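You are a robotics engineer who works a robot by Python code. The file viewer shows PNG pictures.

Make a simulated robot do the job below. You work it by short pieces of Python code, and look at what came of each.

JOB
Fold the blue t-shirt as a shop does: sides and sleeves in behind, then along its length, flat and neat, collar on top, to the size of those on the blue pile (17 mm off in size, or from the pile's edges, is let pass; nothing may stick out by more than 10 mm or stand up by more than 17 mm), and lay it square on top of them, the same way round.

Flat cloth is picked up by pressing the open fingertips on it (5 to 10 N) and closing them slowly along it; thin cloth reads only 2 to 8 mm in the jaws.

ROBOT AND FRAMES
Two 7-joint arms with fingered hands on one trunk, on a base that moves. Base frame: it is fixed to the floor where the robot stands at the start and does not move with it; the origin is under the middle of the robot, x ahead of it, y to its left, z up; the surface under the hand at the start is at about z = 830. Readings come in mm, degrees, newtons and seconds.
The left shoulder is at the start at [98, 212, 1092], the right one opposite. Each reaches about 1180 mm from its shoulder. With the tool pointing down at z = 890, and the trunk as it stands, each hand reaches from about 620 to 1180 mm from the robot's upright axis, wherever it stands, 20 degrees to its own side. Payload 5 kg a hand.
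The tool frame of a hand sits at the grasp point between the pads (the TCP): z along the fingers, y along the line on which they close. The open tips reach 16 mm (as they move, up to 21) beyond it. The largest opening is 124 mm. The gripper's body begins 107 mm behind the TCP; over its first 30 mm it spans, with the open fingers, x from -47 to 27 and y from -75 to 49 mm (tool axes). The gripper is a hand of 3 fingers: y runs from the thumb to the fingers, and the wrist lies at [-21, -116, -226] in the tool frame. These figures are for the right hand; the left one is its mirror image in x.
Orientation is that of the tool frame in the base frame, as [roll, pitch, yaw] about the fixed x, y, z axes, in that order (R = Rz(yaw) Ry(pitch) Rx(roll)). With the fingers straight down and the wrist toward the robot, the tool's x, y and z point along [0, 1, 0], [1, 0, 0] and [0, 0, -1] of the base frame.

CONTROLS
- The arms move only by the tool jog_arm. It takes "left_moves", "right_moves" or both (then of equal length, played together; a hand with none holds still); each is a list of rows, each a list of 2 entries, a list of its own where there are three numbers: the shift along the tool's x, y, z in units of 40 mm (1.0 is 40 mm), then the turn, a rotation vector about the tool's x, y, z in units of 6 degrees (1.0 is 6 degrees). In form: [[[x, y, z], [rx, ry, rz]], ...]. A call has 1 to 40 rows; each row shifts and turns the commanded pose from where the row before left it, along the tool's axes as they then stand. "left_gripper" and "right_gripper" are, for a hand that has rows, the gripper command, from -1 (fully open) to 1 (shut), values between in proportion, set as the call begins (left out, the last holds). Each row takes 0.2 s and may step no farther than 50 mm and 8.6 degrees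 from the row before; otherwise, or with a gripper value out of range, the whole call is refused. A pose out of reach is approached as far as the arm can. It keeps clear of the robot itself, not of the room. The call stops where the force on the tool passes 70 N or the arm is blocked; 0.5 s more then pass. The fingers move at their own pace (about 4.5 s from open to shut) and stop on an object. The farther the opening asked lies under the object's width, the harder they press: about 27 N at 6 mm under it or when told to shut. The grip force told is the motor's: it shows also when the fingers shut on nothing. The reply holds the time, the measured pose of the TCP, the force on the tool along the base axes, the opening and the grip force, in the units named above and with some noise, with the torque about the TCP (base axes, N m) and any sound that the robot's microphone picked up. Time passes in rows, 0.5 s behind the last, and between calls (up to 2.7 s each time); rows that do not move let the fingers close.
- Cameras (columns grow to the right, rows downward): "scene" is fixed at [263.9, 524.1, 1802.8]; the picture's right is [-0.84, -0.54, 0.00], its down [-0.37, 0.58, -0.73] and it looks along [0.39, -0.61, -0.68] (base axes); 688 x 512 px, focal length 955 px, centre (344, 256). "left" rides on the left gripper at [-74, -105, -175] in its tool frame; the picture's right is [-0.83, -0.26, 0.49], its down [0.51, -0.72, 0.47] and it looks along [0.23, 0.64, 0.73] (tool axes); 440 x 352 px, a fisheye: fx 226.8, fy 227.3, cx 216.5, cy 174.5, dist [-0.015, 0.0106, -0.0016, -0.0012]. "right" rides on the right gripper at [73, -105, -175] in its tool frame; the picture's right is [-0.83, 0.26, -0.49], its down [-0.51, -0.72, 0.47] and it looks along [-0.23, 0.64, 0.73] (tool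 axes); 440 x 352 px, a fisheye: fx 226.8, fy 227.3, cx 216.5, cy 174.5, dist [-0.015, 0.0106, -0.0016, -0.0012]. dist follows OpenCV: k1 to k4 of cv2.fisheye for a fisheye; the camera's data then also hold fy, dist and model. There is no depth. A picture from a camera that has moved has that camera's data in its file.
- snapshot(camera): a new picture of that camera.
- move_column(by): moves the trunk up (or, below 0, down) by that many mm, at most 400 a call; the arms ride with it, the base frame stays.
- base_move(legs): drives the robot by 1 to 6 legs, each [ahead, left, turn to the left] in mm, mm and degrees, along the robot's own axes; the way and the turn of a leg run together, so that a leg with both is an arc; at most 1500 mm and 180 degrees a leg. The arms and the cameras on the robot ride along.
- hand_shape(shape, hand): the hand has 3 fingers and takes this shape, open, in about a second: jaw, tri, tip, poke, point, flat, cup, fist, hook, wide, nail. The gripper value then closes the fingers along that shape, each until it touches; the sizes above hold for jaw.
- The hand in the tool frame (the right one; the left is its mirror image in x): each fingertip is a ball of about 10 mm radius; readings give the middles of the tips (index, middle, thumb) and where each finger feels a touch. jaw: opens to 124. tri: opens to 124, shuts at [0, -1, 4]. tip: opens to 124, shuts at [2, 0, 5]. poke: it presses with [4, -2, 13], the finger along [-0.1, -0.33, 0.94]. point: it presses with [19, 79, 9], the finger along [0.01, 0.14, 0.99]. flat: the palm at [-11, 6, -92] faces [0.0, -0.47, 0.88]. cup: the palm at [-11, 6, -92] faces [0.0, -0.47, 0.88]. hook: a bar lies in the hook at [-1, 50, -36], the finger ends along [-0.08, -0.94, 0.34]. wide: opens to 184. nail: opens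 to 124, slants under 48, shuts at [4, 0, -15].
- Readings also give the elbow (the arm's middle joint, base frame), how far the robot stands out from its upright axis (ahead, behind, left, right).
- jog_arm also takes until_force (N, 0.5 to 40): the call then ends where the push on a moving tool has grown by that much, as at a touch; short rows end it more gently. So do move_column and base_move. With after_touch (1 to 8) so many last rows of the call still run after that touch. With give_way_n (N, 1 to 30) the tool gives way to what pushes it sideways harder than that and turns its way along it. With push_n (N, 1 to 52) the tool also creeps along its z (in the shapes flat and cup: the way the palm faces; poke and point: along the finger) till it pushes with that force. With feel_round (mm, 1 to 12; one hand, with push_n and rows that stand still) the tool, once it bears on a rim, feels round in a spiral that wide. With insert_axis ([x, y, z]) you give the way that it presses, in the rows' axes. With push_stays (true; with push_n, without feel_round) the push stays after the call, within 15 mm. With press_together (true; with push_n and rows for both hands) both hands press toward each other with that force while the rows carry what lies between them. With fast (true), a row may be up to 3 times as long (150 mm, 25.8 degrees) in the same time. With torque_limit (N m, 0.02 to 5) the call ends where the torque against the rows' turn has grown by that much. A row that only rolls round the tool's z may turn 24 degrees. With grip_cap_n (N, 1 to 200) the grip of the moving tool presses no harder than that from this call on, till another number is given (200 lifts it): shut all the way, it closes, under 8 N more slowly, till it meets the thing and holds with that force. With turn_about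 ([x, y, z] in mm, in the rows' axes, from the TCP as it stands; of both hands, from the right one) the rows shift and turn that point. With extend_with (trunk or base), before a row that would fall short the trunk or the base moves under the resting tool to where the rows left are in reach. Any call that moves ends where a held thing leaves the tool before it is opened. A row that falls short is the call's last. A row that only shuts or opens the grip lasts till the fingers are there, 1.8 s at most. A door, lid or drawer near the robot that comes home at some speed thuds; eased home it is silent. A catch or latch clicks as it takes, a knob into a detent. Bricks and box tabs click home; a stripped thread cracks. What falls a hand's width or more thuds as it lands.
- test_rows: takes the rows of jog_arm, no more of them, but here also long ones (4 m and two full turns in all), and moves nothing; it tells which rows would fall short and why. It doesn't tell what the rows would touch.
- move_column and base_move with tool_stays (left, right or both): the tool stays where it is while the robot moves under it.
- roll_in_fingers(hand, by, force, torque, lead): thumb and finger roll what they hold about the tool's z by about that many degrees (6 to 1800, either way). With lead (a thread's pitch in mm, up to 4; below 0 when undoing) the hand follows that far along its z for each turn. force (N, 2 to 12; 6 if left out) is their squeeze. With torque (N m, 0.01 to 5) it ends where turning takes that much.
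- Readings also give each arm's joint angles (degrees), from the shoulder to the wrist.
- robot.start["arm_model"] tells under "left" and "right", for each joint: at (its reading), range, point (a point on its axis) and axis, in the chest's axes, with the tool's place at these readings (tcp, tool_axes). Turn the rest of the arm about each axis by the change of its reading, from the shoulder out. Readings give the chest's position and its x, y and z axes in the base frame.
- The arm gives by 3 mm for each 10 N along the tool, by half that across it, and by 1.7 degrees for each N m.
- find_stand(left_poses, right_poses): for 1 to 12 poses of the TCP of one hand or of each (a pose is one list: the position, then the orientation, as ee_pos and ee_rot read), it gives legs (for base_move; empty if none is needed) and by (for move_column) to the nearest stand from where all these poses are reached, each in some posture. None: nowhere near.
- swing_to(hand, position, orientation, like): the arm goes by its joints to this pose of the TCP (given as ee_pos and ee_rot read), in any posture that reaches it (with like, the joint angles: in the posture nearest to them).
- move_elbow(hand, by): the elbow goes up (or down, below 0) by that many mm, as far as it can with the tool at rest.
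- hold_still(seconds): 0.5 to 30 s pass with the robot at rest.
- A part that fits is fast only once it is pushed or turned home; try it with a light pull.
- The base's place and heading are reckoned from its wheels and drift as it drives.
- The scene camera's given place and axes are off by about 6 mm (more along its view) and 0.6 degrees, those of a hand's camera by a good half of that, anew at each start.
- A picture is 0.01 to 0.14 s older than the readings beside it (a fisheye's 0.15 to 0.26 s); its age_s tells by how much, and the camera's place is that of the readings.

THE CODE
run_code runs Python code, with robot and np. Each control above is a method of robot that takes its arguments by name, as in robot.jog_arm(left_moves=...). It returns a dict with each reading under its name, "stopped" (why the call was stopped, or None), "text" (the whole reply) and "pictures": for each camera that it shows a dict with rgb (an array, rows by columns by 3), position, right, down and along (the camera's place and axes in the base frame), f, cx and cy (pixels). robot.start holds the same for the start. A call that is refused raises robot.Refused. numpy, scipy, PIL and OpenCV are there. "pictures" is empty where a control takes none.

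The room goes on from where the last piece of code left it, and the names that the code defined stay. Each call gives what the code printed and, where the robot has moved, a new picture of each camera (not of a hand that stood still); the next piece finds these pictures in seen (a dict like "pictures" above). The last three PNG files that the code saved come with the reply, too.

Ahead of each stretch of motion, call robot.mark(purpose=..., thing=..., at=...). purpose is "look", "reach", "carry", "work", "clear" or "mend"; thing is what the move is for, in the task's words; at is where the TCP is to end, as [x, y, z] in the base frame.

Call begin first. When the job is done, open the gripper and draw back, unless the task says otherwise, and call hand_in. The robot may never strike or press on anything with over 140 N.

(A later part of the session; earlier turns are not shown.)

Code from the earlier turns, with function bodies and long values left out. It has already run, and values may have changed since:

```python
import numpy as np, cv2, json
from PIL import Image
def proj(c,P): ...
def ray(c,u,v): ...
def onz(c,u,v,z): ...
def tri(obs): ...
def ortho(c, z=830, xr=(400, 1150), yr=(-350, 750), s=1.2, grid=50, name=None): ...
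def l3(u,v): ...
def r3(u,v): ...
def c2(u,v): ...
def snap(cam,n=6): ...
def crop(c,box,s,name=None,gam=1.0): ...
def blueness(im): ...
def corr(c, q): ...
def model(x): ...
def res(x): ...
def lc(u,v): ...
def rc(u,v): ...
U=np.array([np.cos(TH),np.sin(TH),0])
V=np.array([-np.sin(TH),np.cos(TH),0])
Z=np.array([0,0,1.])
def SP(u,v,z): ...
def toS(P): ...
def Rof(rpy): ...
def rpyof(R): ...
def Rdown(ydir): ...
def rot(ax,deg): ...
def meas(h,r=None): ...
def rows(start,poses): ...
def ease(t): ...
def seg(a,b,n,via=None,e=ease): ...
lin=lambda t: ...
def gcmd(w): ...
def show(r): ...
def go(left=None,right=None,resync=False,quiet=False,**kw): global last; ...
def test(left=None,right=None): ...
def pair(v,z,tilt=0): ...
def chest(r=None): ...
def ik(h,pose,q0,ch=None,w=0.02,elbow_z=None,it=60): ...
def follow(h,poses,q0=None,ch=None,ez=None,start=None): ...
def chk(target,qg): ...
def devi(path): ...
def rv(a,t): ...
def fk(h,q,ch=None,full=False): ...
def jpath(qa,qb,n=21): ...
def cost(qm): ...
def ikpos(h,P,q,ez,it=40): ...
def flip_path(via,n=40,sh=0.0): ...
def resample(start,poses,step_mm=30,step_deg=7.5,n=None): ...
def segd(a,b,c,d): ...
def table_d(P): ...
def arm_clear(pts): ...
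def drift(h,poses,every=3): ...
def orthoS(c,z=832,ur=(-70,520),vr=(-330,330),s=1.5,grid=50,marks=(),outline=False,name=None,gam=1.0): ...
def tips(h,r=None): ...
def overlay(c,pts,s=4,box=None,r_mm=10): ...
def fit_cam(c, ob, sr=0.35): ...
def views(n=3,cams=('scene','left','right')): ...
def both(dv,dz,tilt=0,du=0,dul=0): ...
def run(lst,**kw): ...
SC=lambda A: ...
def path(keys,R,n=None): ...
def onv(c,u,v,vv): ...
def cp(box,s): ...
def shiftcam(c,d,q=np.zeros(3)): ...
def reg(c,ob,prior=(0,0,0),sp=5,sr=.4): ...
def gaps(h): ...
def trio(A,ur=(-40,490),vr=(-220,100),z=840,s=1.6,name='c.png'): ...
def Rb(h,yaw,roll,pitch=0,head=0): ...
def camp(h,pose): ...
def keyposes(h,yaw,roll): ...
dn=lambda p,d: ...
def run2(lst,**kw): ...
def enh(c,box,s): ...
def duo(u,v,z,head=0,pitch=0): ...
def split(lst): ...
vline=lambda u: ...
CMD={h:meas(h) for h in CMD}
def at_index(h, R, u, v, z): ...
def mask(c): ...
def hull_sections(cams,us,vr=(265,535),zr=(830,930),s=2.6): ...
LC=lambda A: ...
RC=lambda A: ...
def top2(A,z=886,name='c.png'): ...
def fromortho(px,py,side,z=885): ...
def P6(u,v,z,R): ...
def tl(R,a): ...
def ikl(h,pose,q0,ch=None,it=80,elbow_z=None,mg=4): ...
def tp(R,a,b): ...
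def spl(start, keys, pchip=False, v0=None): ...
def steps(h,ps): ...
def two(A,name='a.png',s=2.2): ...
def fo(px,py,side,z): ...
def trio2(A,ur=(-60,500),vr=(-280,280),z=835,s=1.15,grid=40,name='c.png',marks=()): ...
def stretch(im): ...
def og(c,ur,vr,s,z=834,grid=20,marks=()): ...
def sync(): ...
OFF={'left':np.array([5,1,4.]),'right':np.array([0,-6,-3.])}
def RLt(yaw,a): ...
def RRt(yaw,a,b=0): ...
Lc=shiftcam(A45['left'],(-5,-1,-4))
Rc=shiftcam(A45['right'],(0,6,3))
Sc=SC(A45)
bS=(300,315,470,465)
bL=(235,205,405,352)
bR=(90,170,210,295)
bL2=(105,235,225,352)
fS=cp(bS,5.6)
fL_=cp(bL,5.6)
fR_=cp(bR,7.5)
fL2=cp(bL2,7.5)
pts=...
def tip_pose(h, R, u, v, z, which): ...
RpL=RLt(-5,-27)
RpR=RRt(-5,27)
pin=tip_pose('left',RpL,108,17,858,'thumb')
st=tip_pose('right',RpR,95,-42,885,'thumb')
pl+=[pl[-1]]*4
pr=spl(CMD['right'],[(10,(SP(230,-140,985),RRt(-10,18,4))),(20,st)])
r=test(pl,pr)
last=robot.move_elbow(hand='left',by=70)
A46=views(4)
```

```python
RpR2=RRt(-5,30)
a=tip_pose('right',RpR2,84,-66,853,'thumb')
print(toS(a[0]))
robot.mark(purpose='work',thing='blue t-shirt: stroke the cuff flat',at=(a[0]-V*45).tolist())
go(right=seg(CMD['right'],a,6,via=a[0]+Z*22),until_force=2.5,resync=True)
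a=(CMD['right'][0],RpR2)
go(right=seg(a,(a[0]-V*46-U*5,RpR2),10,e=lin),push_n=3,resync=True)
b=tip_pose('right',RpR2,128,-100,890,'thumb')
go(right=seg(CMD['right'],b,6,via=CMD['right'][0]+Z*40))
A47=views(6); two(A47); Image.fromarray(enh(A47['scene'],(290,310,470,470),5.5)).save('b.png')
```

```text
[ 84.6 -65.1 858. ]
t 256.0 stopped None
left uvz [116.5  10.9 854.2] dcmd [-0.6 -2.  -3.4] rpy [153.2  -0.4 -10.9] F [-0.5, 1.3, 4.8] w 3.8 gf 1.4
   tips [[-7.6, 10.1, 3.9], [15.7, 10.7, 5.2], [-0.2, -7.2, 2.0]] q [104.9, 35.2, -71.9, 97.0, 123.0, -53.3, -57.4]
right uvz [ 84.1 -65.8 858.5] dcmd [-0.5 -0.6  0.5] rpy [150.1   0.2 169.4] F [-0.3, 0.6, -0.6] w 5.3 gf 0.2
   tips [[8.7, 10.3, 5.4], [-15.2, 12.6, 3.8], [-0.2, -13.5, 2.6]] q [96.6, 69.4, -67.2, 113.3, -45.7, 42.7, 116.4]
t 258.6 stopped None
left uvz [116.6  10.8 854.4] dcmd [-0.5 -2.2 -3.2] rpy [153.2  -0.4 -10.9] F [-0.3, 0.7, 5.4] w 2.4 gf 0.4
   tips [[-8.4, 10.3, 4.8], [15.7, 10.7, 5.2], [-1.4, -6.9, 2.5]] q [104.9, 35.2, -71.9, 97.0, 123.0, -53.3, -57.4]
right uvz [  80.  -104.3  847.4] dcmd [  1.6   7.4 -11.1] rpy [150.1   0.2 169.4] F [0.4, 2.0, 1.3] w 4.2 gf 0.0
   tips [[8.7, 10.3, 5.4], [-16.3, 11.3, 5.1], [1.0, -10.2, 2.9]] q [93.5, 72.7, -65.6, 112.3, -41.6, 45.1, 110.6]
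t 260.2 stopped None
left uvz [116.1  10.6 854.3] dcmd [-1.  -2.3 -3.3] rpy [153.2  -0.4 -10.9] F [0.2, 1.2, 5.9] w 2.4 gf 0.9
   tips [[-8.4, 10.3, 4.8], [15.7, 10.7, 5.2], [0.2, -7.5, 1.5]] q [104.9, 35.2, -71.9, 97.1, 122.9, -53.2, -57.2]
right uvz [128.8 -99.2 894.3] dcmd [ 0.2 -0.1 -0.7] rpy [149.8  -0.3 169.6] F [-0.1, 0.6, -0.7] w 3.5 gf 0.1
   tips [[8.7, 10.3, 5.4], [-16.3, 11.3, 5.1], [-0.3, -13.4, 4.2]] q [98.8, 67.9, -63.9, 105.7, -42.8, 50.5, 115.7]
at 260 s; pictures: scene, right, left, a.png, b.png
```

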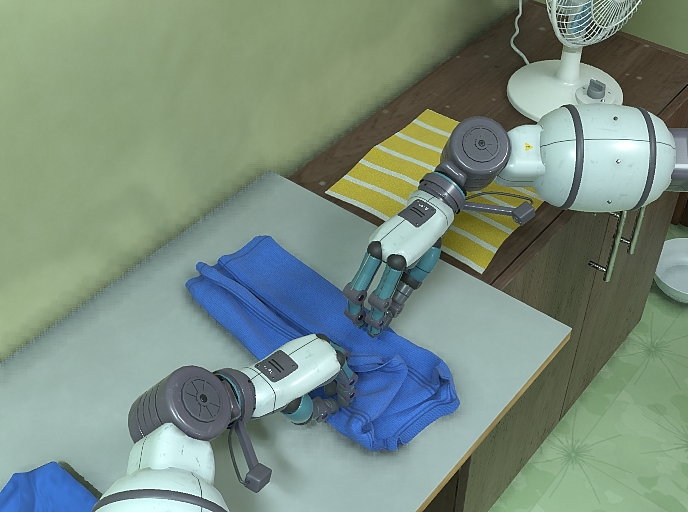

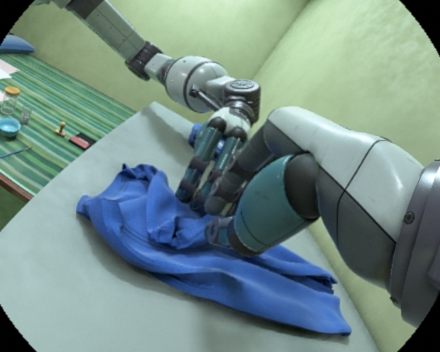

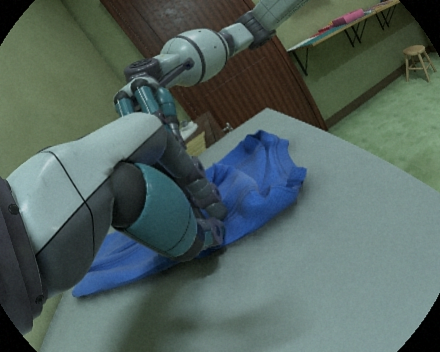

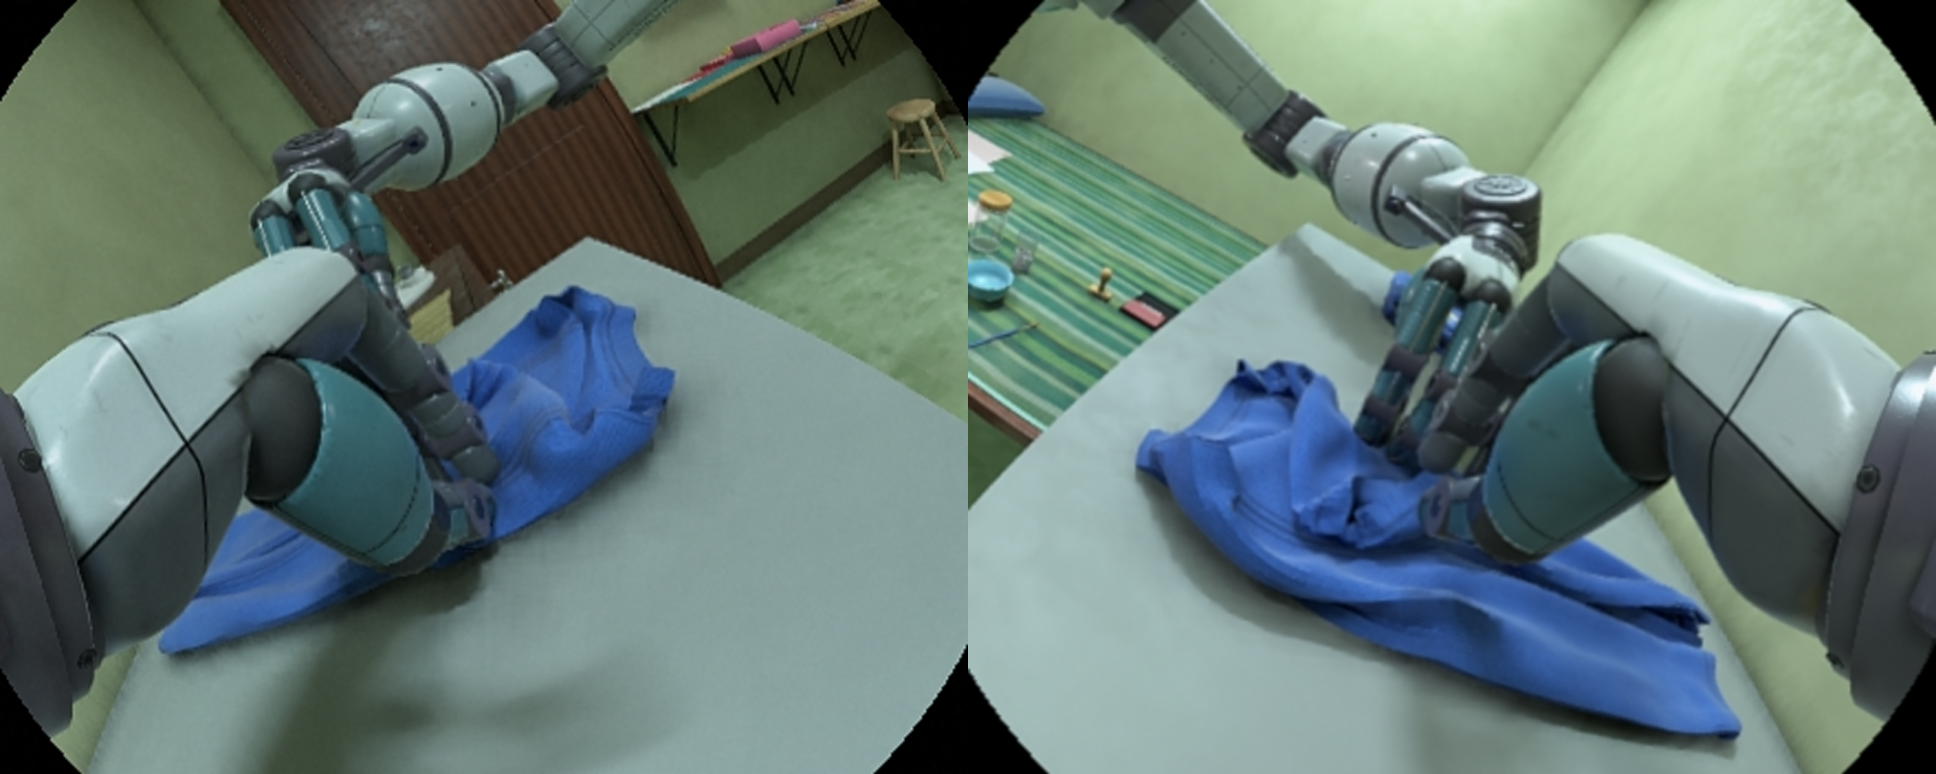

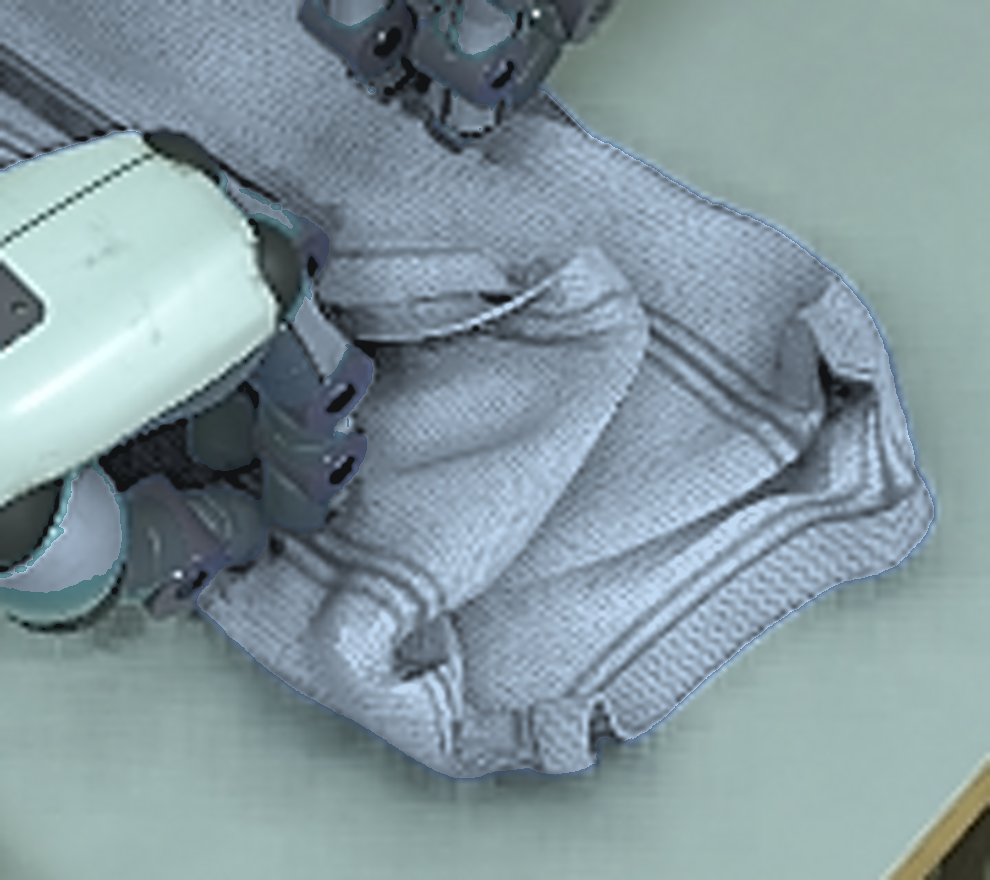

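```python
sync()
th=tips('left')[2]; print(toS(th))
def about(th,R,y): return (th-R@np.array([0,-y,3.]),R)
hR=tip_pose('right',RRt(-5,12),28,-112,892,'mid')
pl=[about(th,RLt(-5+15*t,-27+15*t),10) for t in [ease(i/8) for i in range(1,9)]]
pr=seg(CMD['right'],hR,8,via=SP(90,-125,915))
robot.mark(purpose='work',thing='blue t-shirt: spread the cuff flat',at=about(th,RLt(10,-2.5),62)[0].tolist())
go(pl,pr,resync=True)
th=tips('left')[2]; pl=[]
for i in range(1,21):
    w=min(104,3+27.5*0.2*(i-0.5)); s=w+20; pl.append(about(th,RLt(10,-np.degrees(np.arcsin(5/s))),s/2))
print(steps('left',pl))
go(left=pl,left_gripper=gcmd(104),push_n=6,resync=True)
print([toS(t) for t in tips('left')])
A48=views(6); two(A48); Image.fromarray(enh(A48['scene'],(290,310,470,470),5.5)).save('b.png')
```

```text
[116.9  16.6 849.6]
t 262.2 stopped None
left uvz [118.5   6.6 853.6] dcmd [-0.1 -0.9 -1. ] rpy [168.    0.3   4.5] F [-0.7, -0.4, 4.4] w 2.4 gf 0.5
   tips [[-8.4, 10.3, 4.8], [15.7, 10.7, 5.2], [-0.8, -8.3, 1.3]] q [117.4, 35.7, -84.3, 104.4, 101.9, -46.3, -24.2]
right uvz [  27.8 -119.6  892.5] dcmd [-0.2 -0.7 -0.4] rpy [168.2   0.3 169. ] F [-0.5, 0.3, -0.5] w 3.5 gf 0.0
   tips [[8.7, 10.3, 5.4], [-16.3, 11.3, 5.1], [-0.3, -13.4, 4.2]] q [106.1, 75.3, -68.0, 122.6, -63.0, 55.0, 138.7]
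(4.9, 2.0)
t 266.6 stopped None
left uvz [127.3 -46.9 850.2] dcmd [ 0.2 -0.2 -5.9] rpy [178.1  -0.1   4.5] F [-0.6, 1.0, 5.8] w 103.7 gf 0.0
   tips [[-9.1, 61.1, 4.5], [15.4, 61.0, 5.3], [0.3, -63.4, 3.7]] q [122.2, 25.6, -87.7, 99.0, 96.3, -53.3, -15.3]
right uvz [  27.8 -119.2  892.8] dcmd [0.  0.4 0.3] rpy [168.2   0.2 169.2] F [-0.4, 0.3, -0.7] w 3.5 gf 0.1
   tips [[8.7, 10.3, 5.4], [-16.3, 11.3, 5.1], [-0.3, -13.4, 4.2]] q [106.1, 75.3, -68.0, 122.5, -62.8, 55.1, 138.6]
[array([ 129.1, -108.7,  847.7]), array([ 153.2, -104.4,  847. ]), array([116.5,  15.4, 844.4])]
at 267 s; pictures: scene, right, left, a.png, b.png
```

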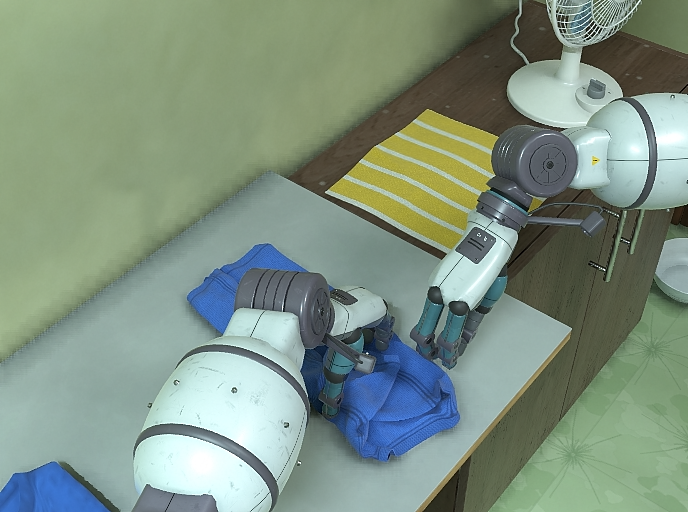

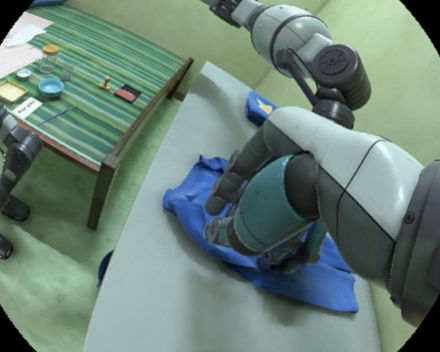

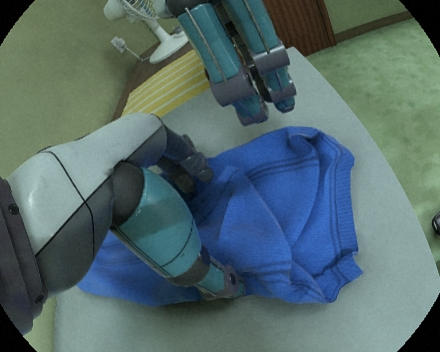

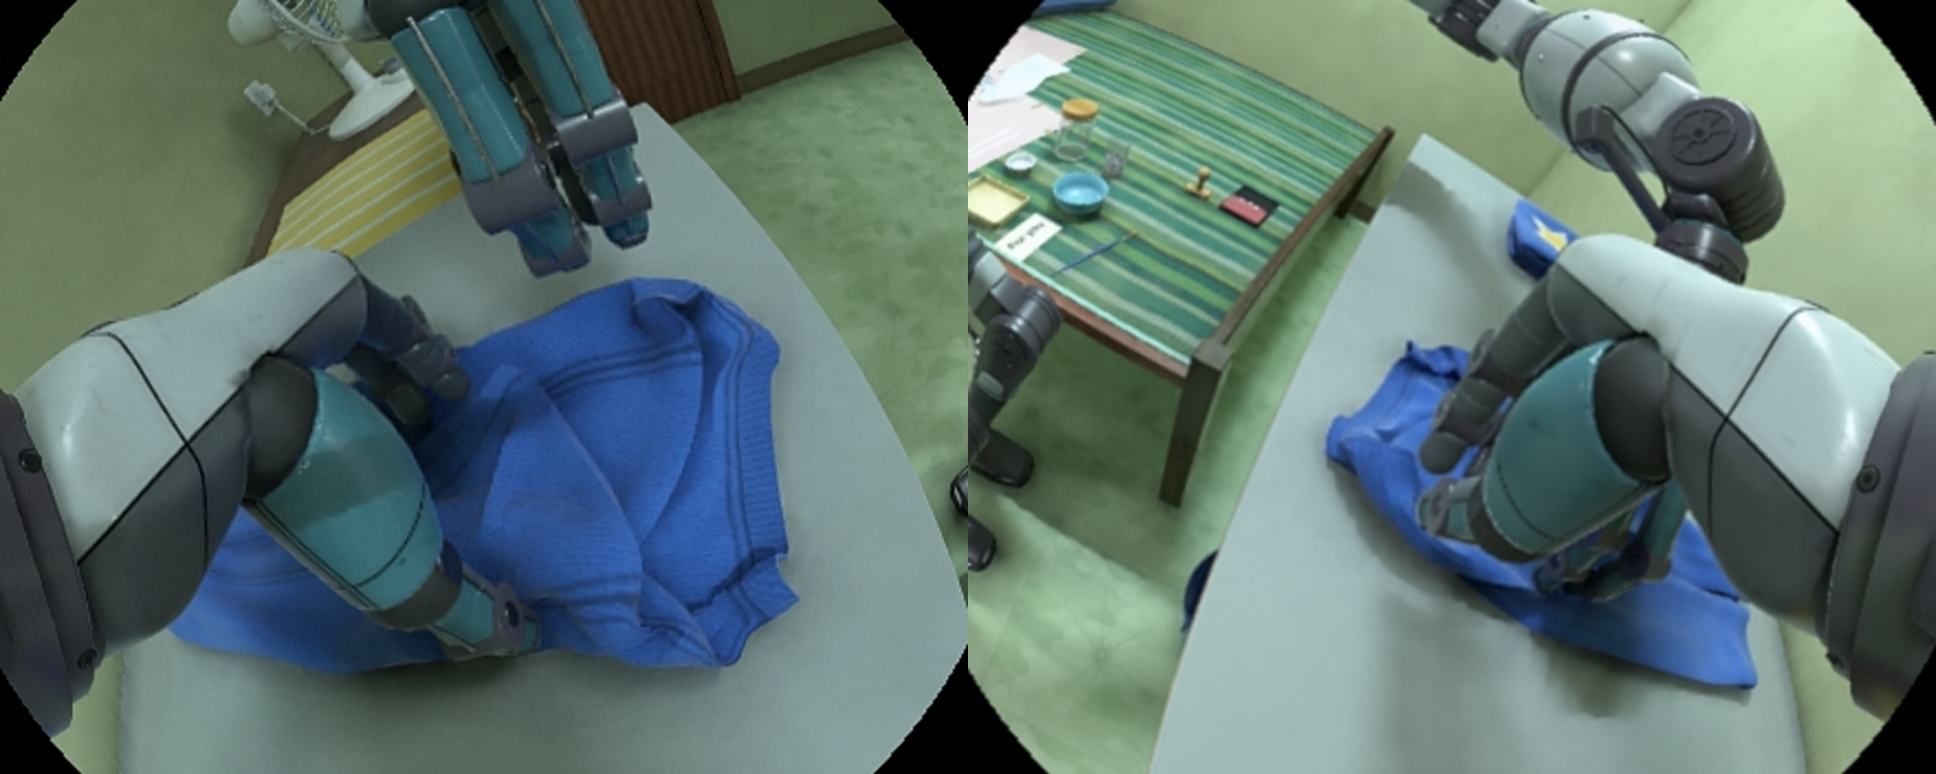

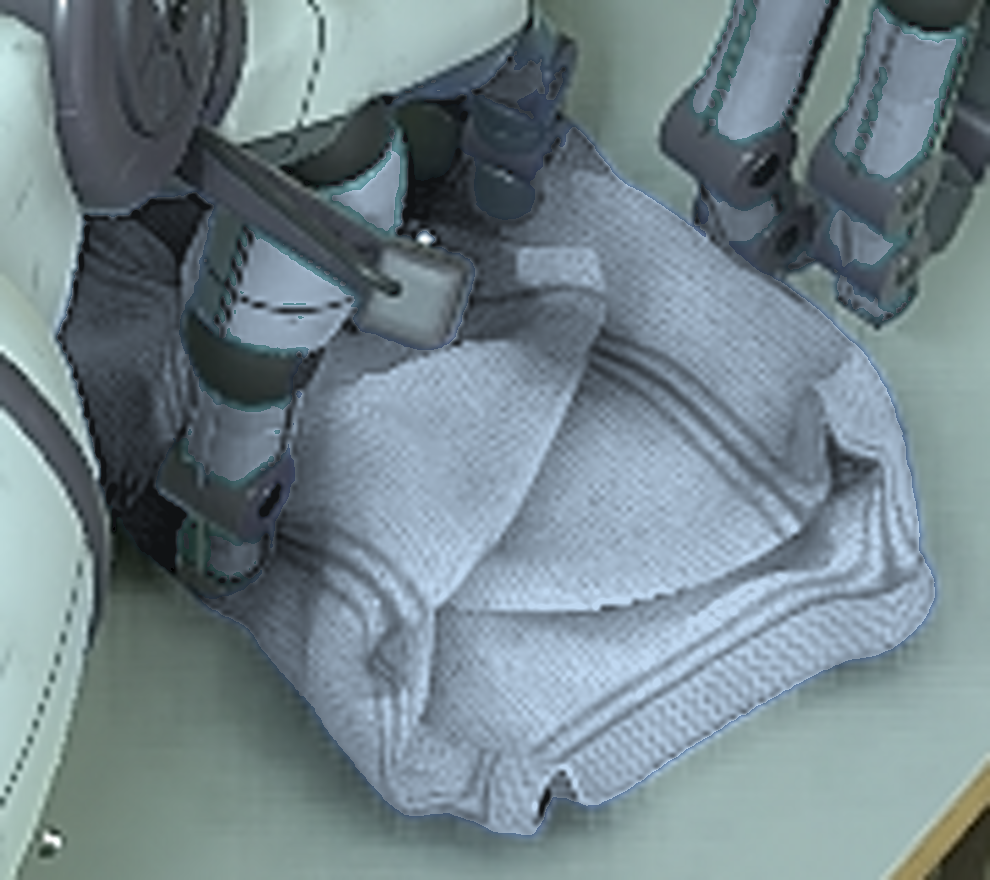

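```python
sync()
hL=(SP(372,-28,905),RLt(-5,-8)@np.eye(3)); hL=(hL[0],rot(V,-8)@hL[1])
pl=spl(CMD['left'],[(4,(CMD['left'][0]+Z*32,CMD['left'][1])),(10,(SP(230,-40,935),RLt(2,-5))),(18,hL)])
print(steps('left',pl)); drift('left',pl,5)
r=test(pl+[(hL[0]-Z*55,hL[1])])
if r['text'].startswith('every row'):
    robot.mark(purpose='reach',thing='blue t-shirt, flap at the hem',at=hL[0].tolist())
    go(left=pl[:4],quiet=True) if False else None
    go(left=[CMD['left']]*0+pl,left_gripper=gcmd(104) if False else None) if False else go(left=pl)
A49=views(8); two(A49); trio2(A49,ur=(-30,450),vr=(-190,130),s=1.9,z=840,grid=20)
Image.fromarray(enh(A49['scene'],(290,310,470,470),5.5)).save('b.png')
```

```text
(25.1, 1.9)
left 0 [122.  26. -88.  99.  96. -53. -15.] err 0 elbow [ 543.  387. 1066.] clear 237
left 5 [125.  24. -84.  95. 102. -58. -20.] err 0 elbow [ 548.  377. 1086.] clear 256
left 10 [123.  16. -78.  71. 112. -67. -45.] err 0 elbow [ 566.  312. 1079.] clear 249
left 15 [122.   6. -75.  44. 115. -73. -69.] err 0 elbow [ 576.  224. 1071.] clear 241
left 17 [122.   4. -75.  40. 115. -73. -73.] err 0 elbow [ 577.  209. 1072.] clear 242
every row is in reach
left fingertips at the last pose, as now bent (base frame): [[918.0, -215.0, 849.0], [941.0, -220.0, 853.0], [952.0, -96.0, 835.0]]
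t 270.7 stopped None
left uvz [372.  -27.7 901.8] dcmd [ 0.   0.3 -3.2] rpy [172.4  -7.8 -10.5] F [0.0, 0.3, -0.4] w 105.3 gf 0.0
   tips [[-9.1, 61.1, 4.5], [16.3, 61.7, 5.6], [0.3, -63.4, 3.7]] q [121.9, 4.0, -74.5, 40.3, 114.5, -72.9, -72.5]
right uvz [  28.3 -119.   892.7] dcmd [ 0.5  0.1 -0.1] rpy [168.2   0.2 169.2] F [-0.5, 0.3, -0.5] w 3.5 gf 0.1
   tips [[8.7, 10.3, 5.4], [-16.3, 11.3, 5.1], [-0.3, -13.4, 4.2]] q [106.2, 75.3, -68.0, 122.5, -62.8, 55.1, 138.6]
at 271 s; pictures: scene, left, a.png, c.png, b.png
```

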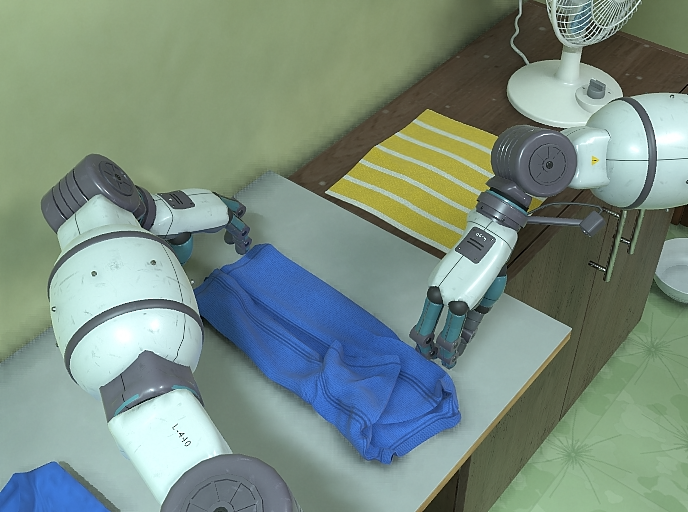

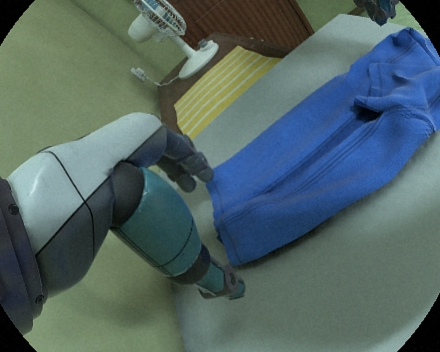

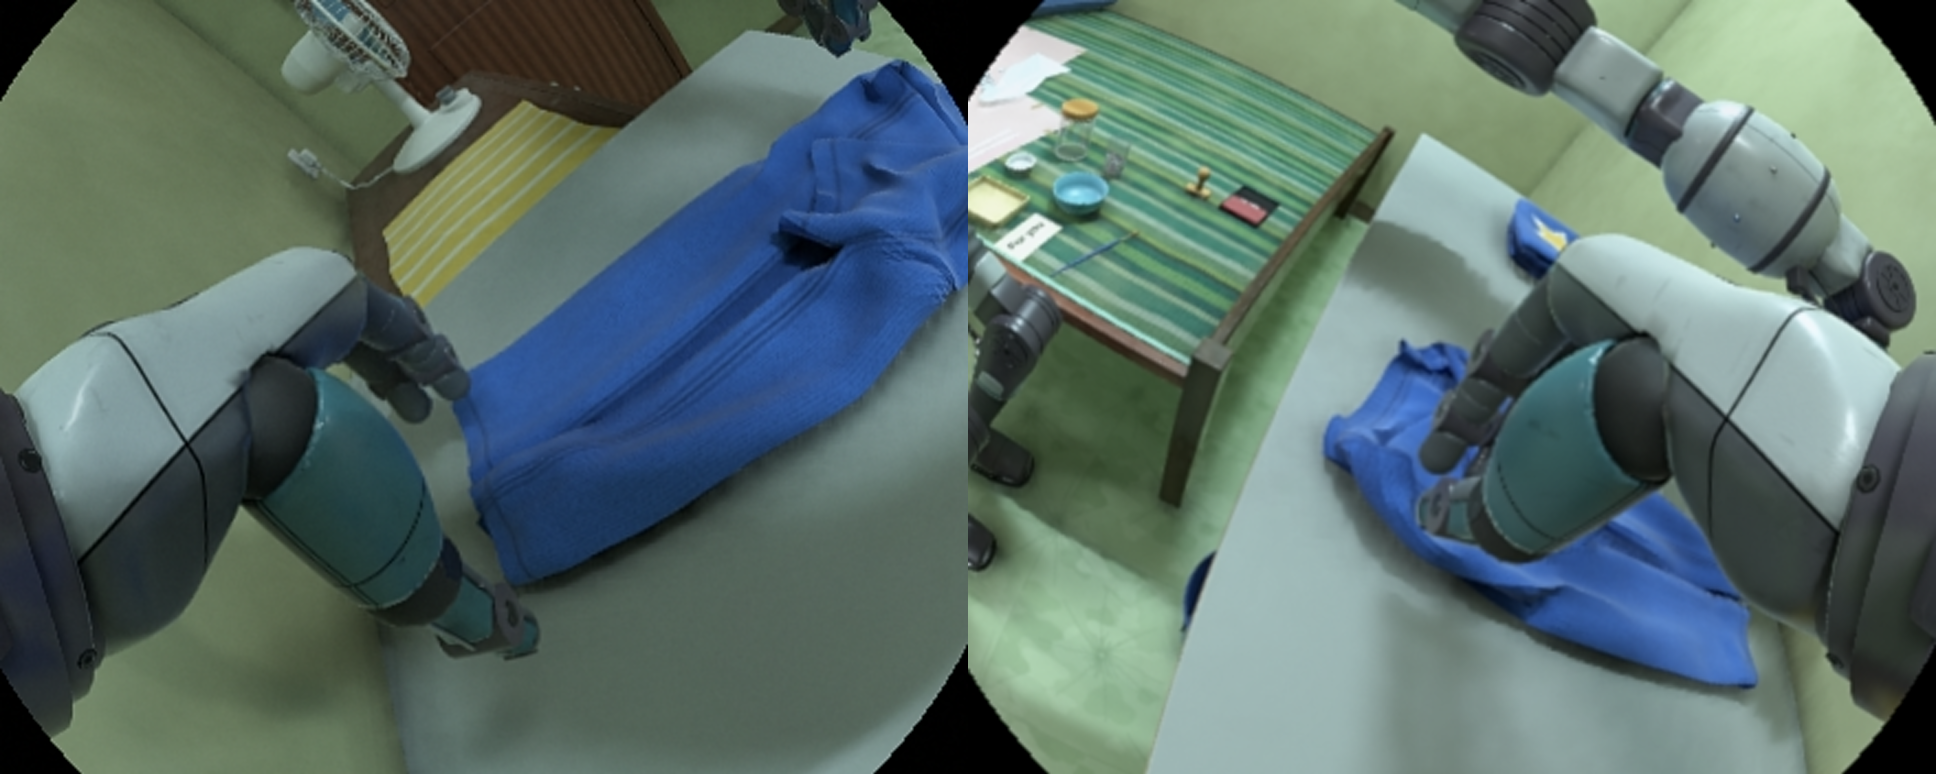

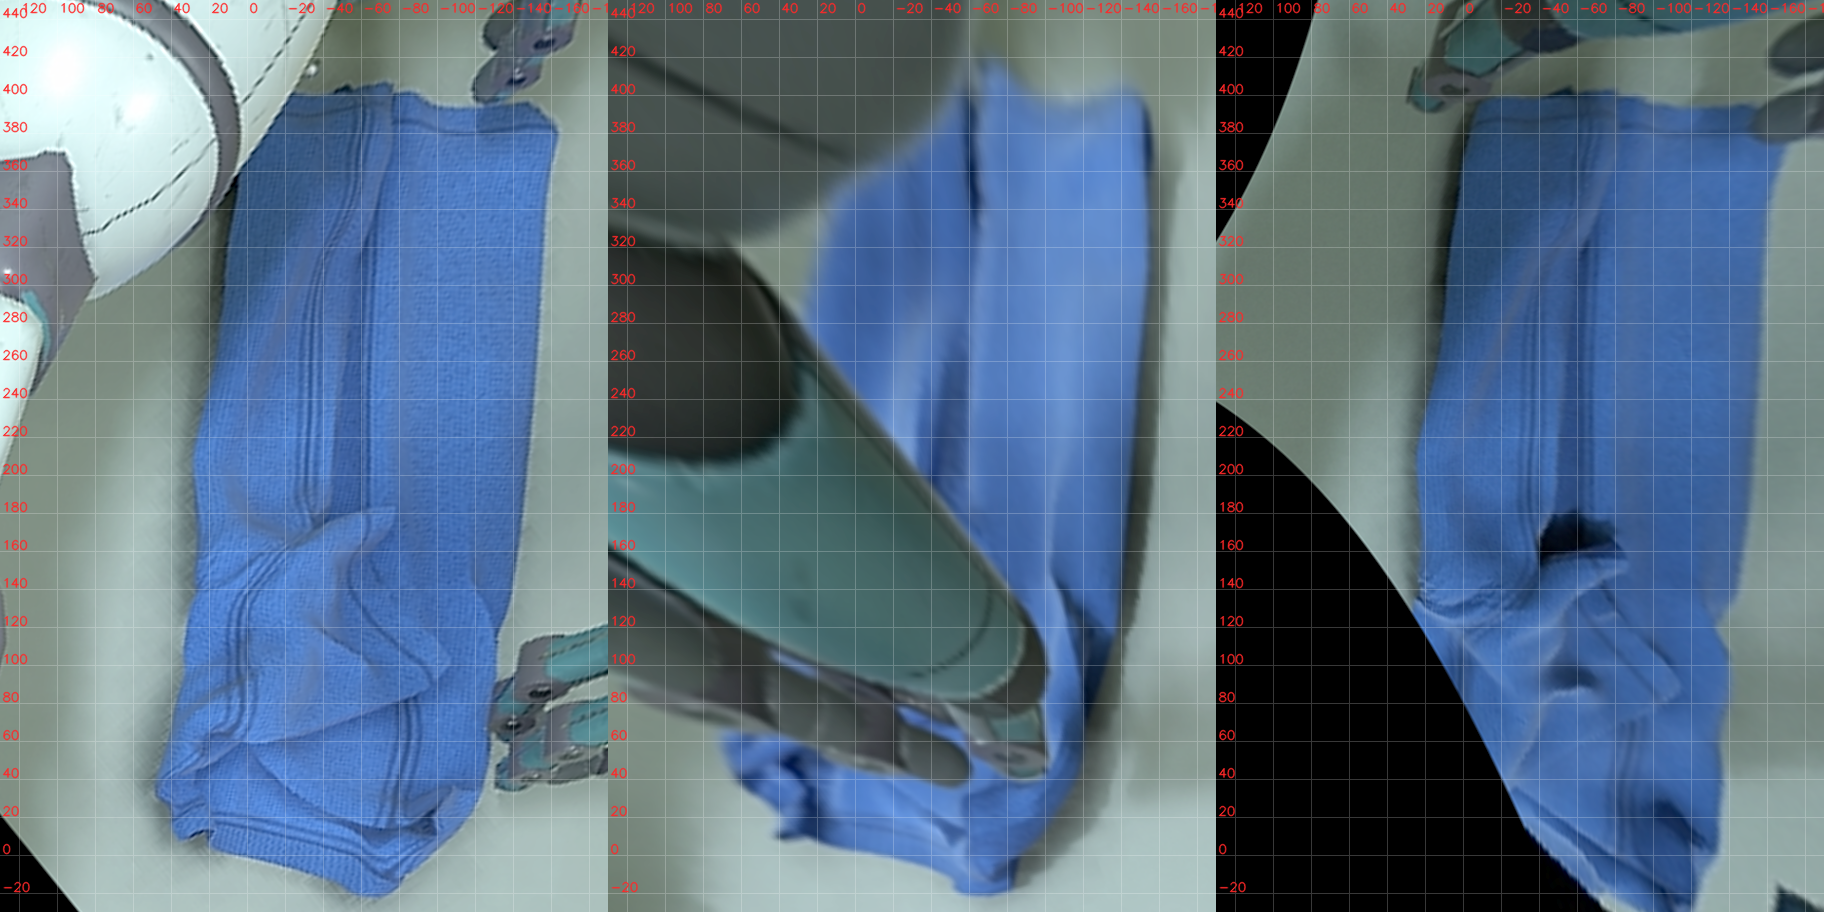

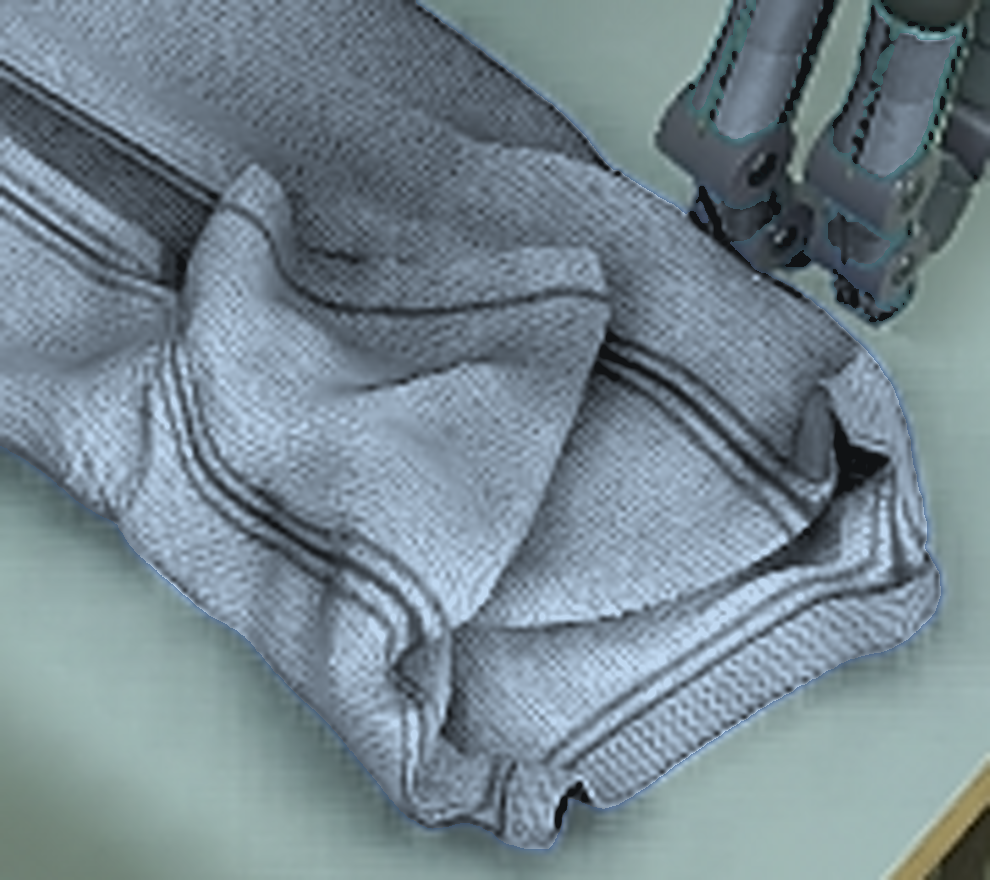

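```python
sync()
RsL_=RLt(-7,0); RsR_=RRt(-8,0)
pL=SP(368+5,-67+1,858); pR=SP(40,-36-6,856)
pl=seg(CMD['left'],(pL,RsL_),17,via=pL+Z*45); pr=seg(CMD['right'],(pR,RsR_),17,via=pR+Z*75+V*5)
print(steps('left',pl),steps('right',pr)); drift('right',pr,6)
r=test(pl,pr)
if r['text'].startswith('every row'):
    robot.mark(purpose='reach',thing='blue t-shirt, hem and shoulders',at=pR.tolist())
    go(pl,pr,left_gripper=gcmd(70),right_gripper=gcmd(98),quiet=True)
    go([CMD['left']]*6,[CMD['right']]*6,push_n=7,resync=True)
    A50=views(3)
    robot.mark(purpose='work',thing='blue t-shirt: draw the strip flat',at=(CMD['right'][0]-U*20).tolist())
    ax=rot(Z,-7)@U
    go([(CMD['left'][0],RsL_)]*8,seg((CMD['right'][0],RsR_),(CMD['right'][0]-ax*20,RsR_),8,e=lin),push_n=6,resync=True)
    A51=views(5); two(A51); trio2(A51,ur=(-50,430),vr=(-190,130),s=1.9,z=840,grid=20)
```

```text
(4.6, 0.8) (8.4, 0.9)
right 0 [107.  74. -68. 123. -64.  55. 140.] err 0 elbow [ 253. -663. 1052.] clear 256
right 6 [111.  68. -70. 123. -72.  58. 152.] err 0 elbow [ 307. -641. 1049.] clear 262
right 12 [112.  63. -73. 123. -79.  61. 160.] err 0 elbow [ 343. -621. 1043.] clear 247
right 16 [112.  62. -74. 123. -83.  61. 161.] err 0 elbow [ 349. -617. 1037.] clear 233
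left hand would fall short: row 14, 16 (row 14: the arm is stretched; short by 5.0 mm and 1.0 degrees; the last pose is in reach with the trunk moved by -50.0 mm; with extend_with the robot looks for a place from which the rows are in reach)
left fingertips at the last pose, as now bent (base frame): [[914.0, -252.0, 854.0], [938.0, -258.0, 854.0], [950.0, -133.0, 854.0]]
right fingertips at the last pose, as now bent (base frame): [[601.0, -124.0, 851.0], [625.0, -129.0, 851.0], [604.0, -150.0, 852.0]]
at 271 s; pictures: scene
```

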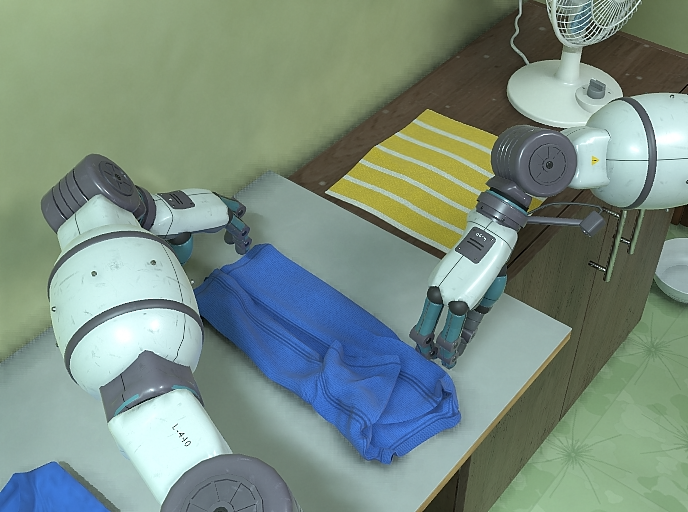

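```python
RsL_=rot(V,-3)@RLt(-7,0)
pL=SP(322+5,-62+1,858)
pl=seg(CMD['left'],(pL,RsL_),17,via=pL+Z*48)
r=test(pl,pr)
if r['text'].startswith('every row'):
    robot.mark(purpose='reach',thing='blue t-shirt, hem half and shoulders',at=pR.tolist())
    go(pl,pr,left_gripper=gcmd(72),right_gripper=gcmd(98),quiet=True)
    go([CMD['left']]*6,[CMD['right']]*6,push_n=7,resync=True)
    A50=views(3)
    robot.mark(purpose='work',thing='blue t-shirt: draw the strip flat',at=(CMD['right'][0]-U*20).tolist())
    ax=rot(Z,-7)@U
    go([(CMD['left'][0],RsL_)]*8,seg((CMD['right'][0],RsR_),(CMD['right'][0]-ax*20,RsR_),8,e=lin),push_n=6,resync=True)
    A51=views(5); two(A51); trio2(A51,ur=(-50,430),vr=(-190,130),s=1.9,z=840,grid=20)
```

```text
every row is in reach
left fingertips at the last pose, as now bent (base frame): [[869.0, -242.0, 853.0], [893.0, -249.0, 854.0], [905.0, -123.0, 855.0]]
right fingertips at the last pose, as now bent (base frame): [[601.0, -124.0, 851.0], [625.0, -129.0, 851.0], [604.0, -150.0, 852.0]]
t 276.4 stopped None
left uvz [327.4 -61.6 850. ] dcmd [ 0.3 -0.6 -8. ] rpy [179.6  -3.4 -12.6] F [0.3, 0.7, 6.0] w 71.0 gf 0.0
   tips [[-7.6, 46.1, 5.2], [15.0, 46.1, 4.9], [0.2, -46.4, 3.3]] q [120.4, 2.8, -79.3, 46.1, 110.6, -73.1, -65.1]
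right uvz [ 39.6 -41.4 844.9] dcmd [ -0.3   0.6 -11.1] rpy [179.7   0.  166.6] F [0.4, -0.6, 4.4] w 82.6 gf 0.5
   tips [[9.1, 49.7, 4.9], [-14.7, 49.3, 4.5], [0.1, -50.7, 4.4]] q [110.1, 61.8, -74.4, 122.6, -83.4, 59.8, 160.2]
t 278.5 stopped None
left uvz [327.6 -61.6 851. ] dcmd [ 0.2 -0.1  1. ] rpy [-179.4   -2.8  -12.6] F [-0.1, -0.5, 4.3] w 70.6 gf 0.0
   tips [[-9.0, 45.8, 5.0], [15.9, 46.3, 3.8], [0.2, -46.4, 3.3]] q [120.8, 2.0, -79.5, 45.0, 110.3, -74.1, -64.9]
right uvz [ 21.5 -38.5 844.9] dcmd [1.7 0.3 0. ] rpy [179.9   0.4 166.1] F [2.2, -0.7, 6.9] w 82.4 gf 0.6
   tips [[9.1, 49.7, 4.9], [-15.3, 49.6, 4.6], [-1.6, -51.1, 3.9]] q [109.9, 62.6, -74.4, 125.7, -85.5, 59.4, 163.4]
at 278 s; pictures: scene, right, left, a.png, c.png
```

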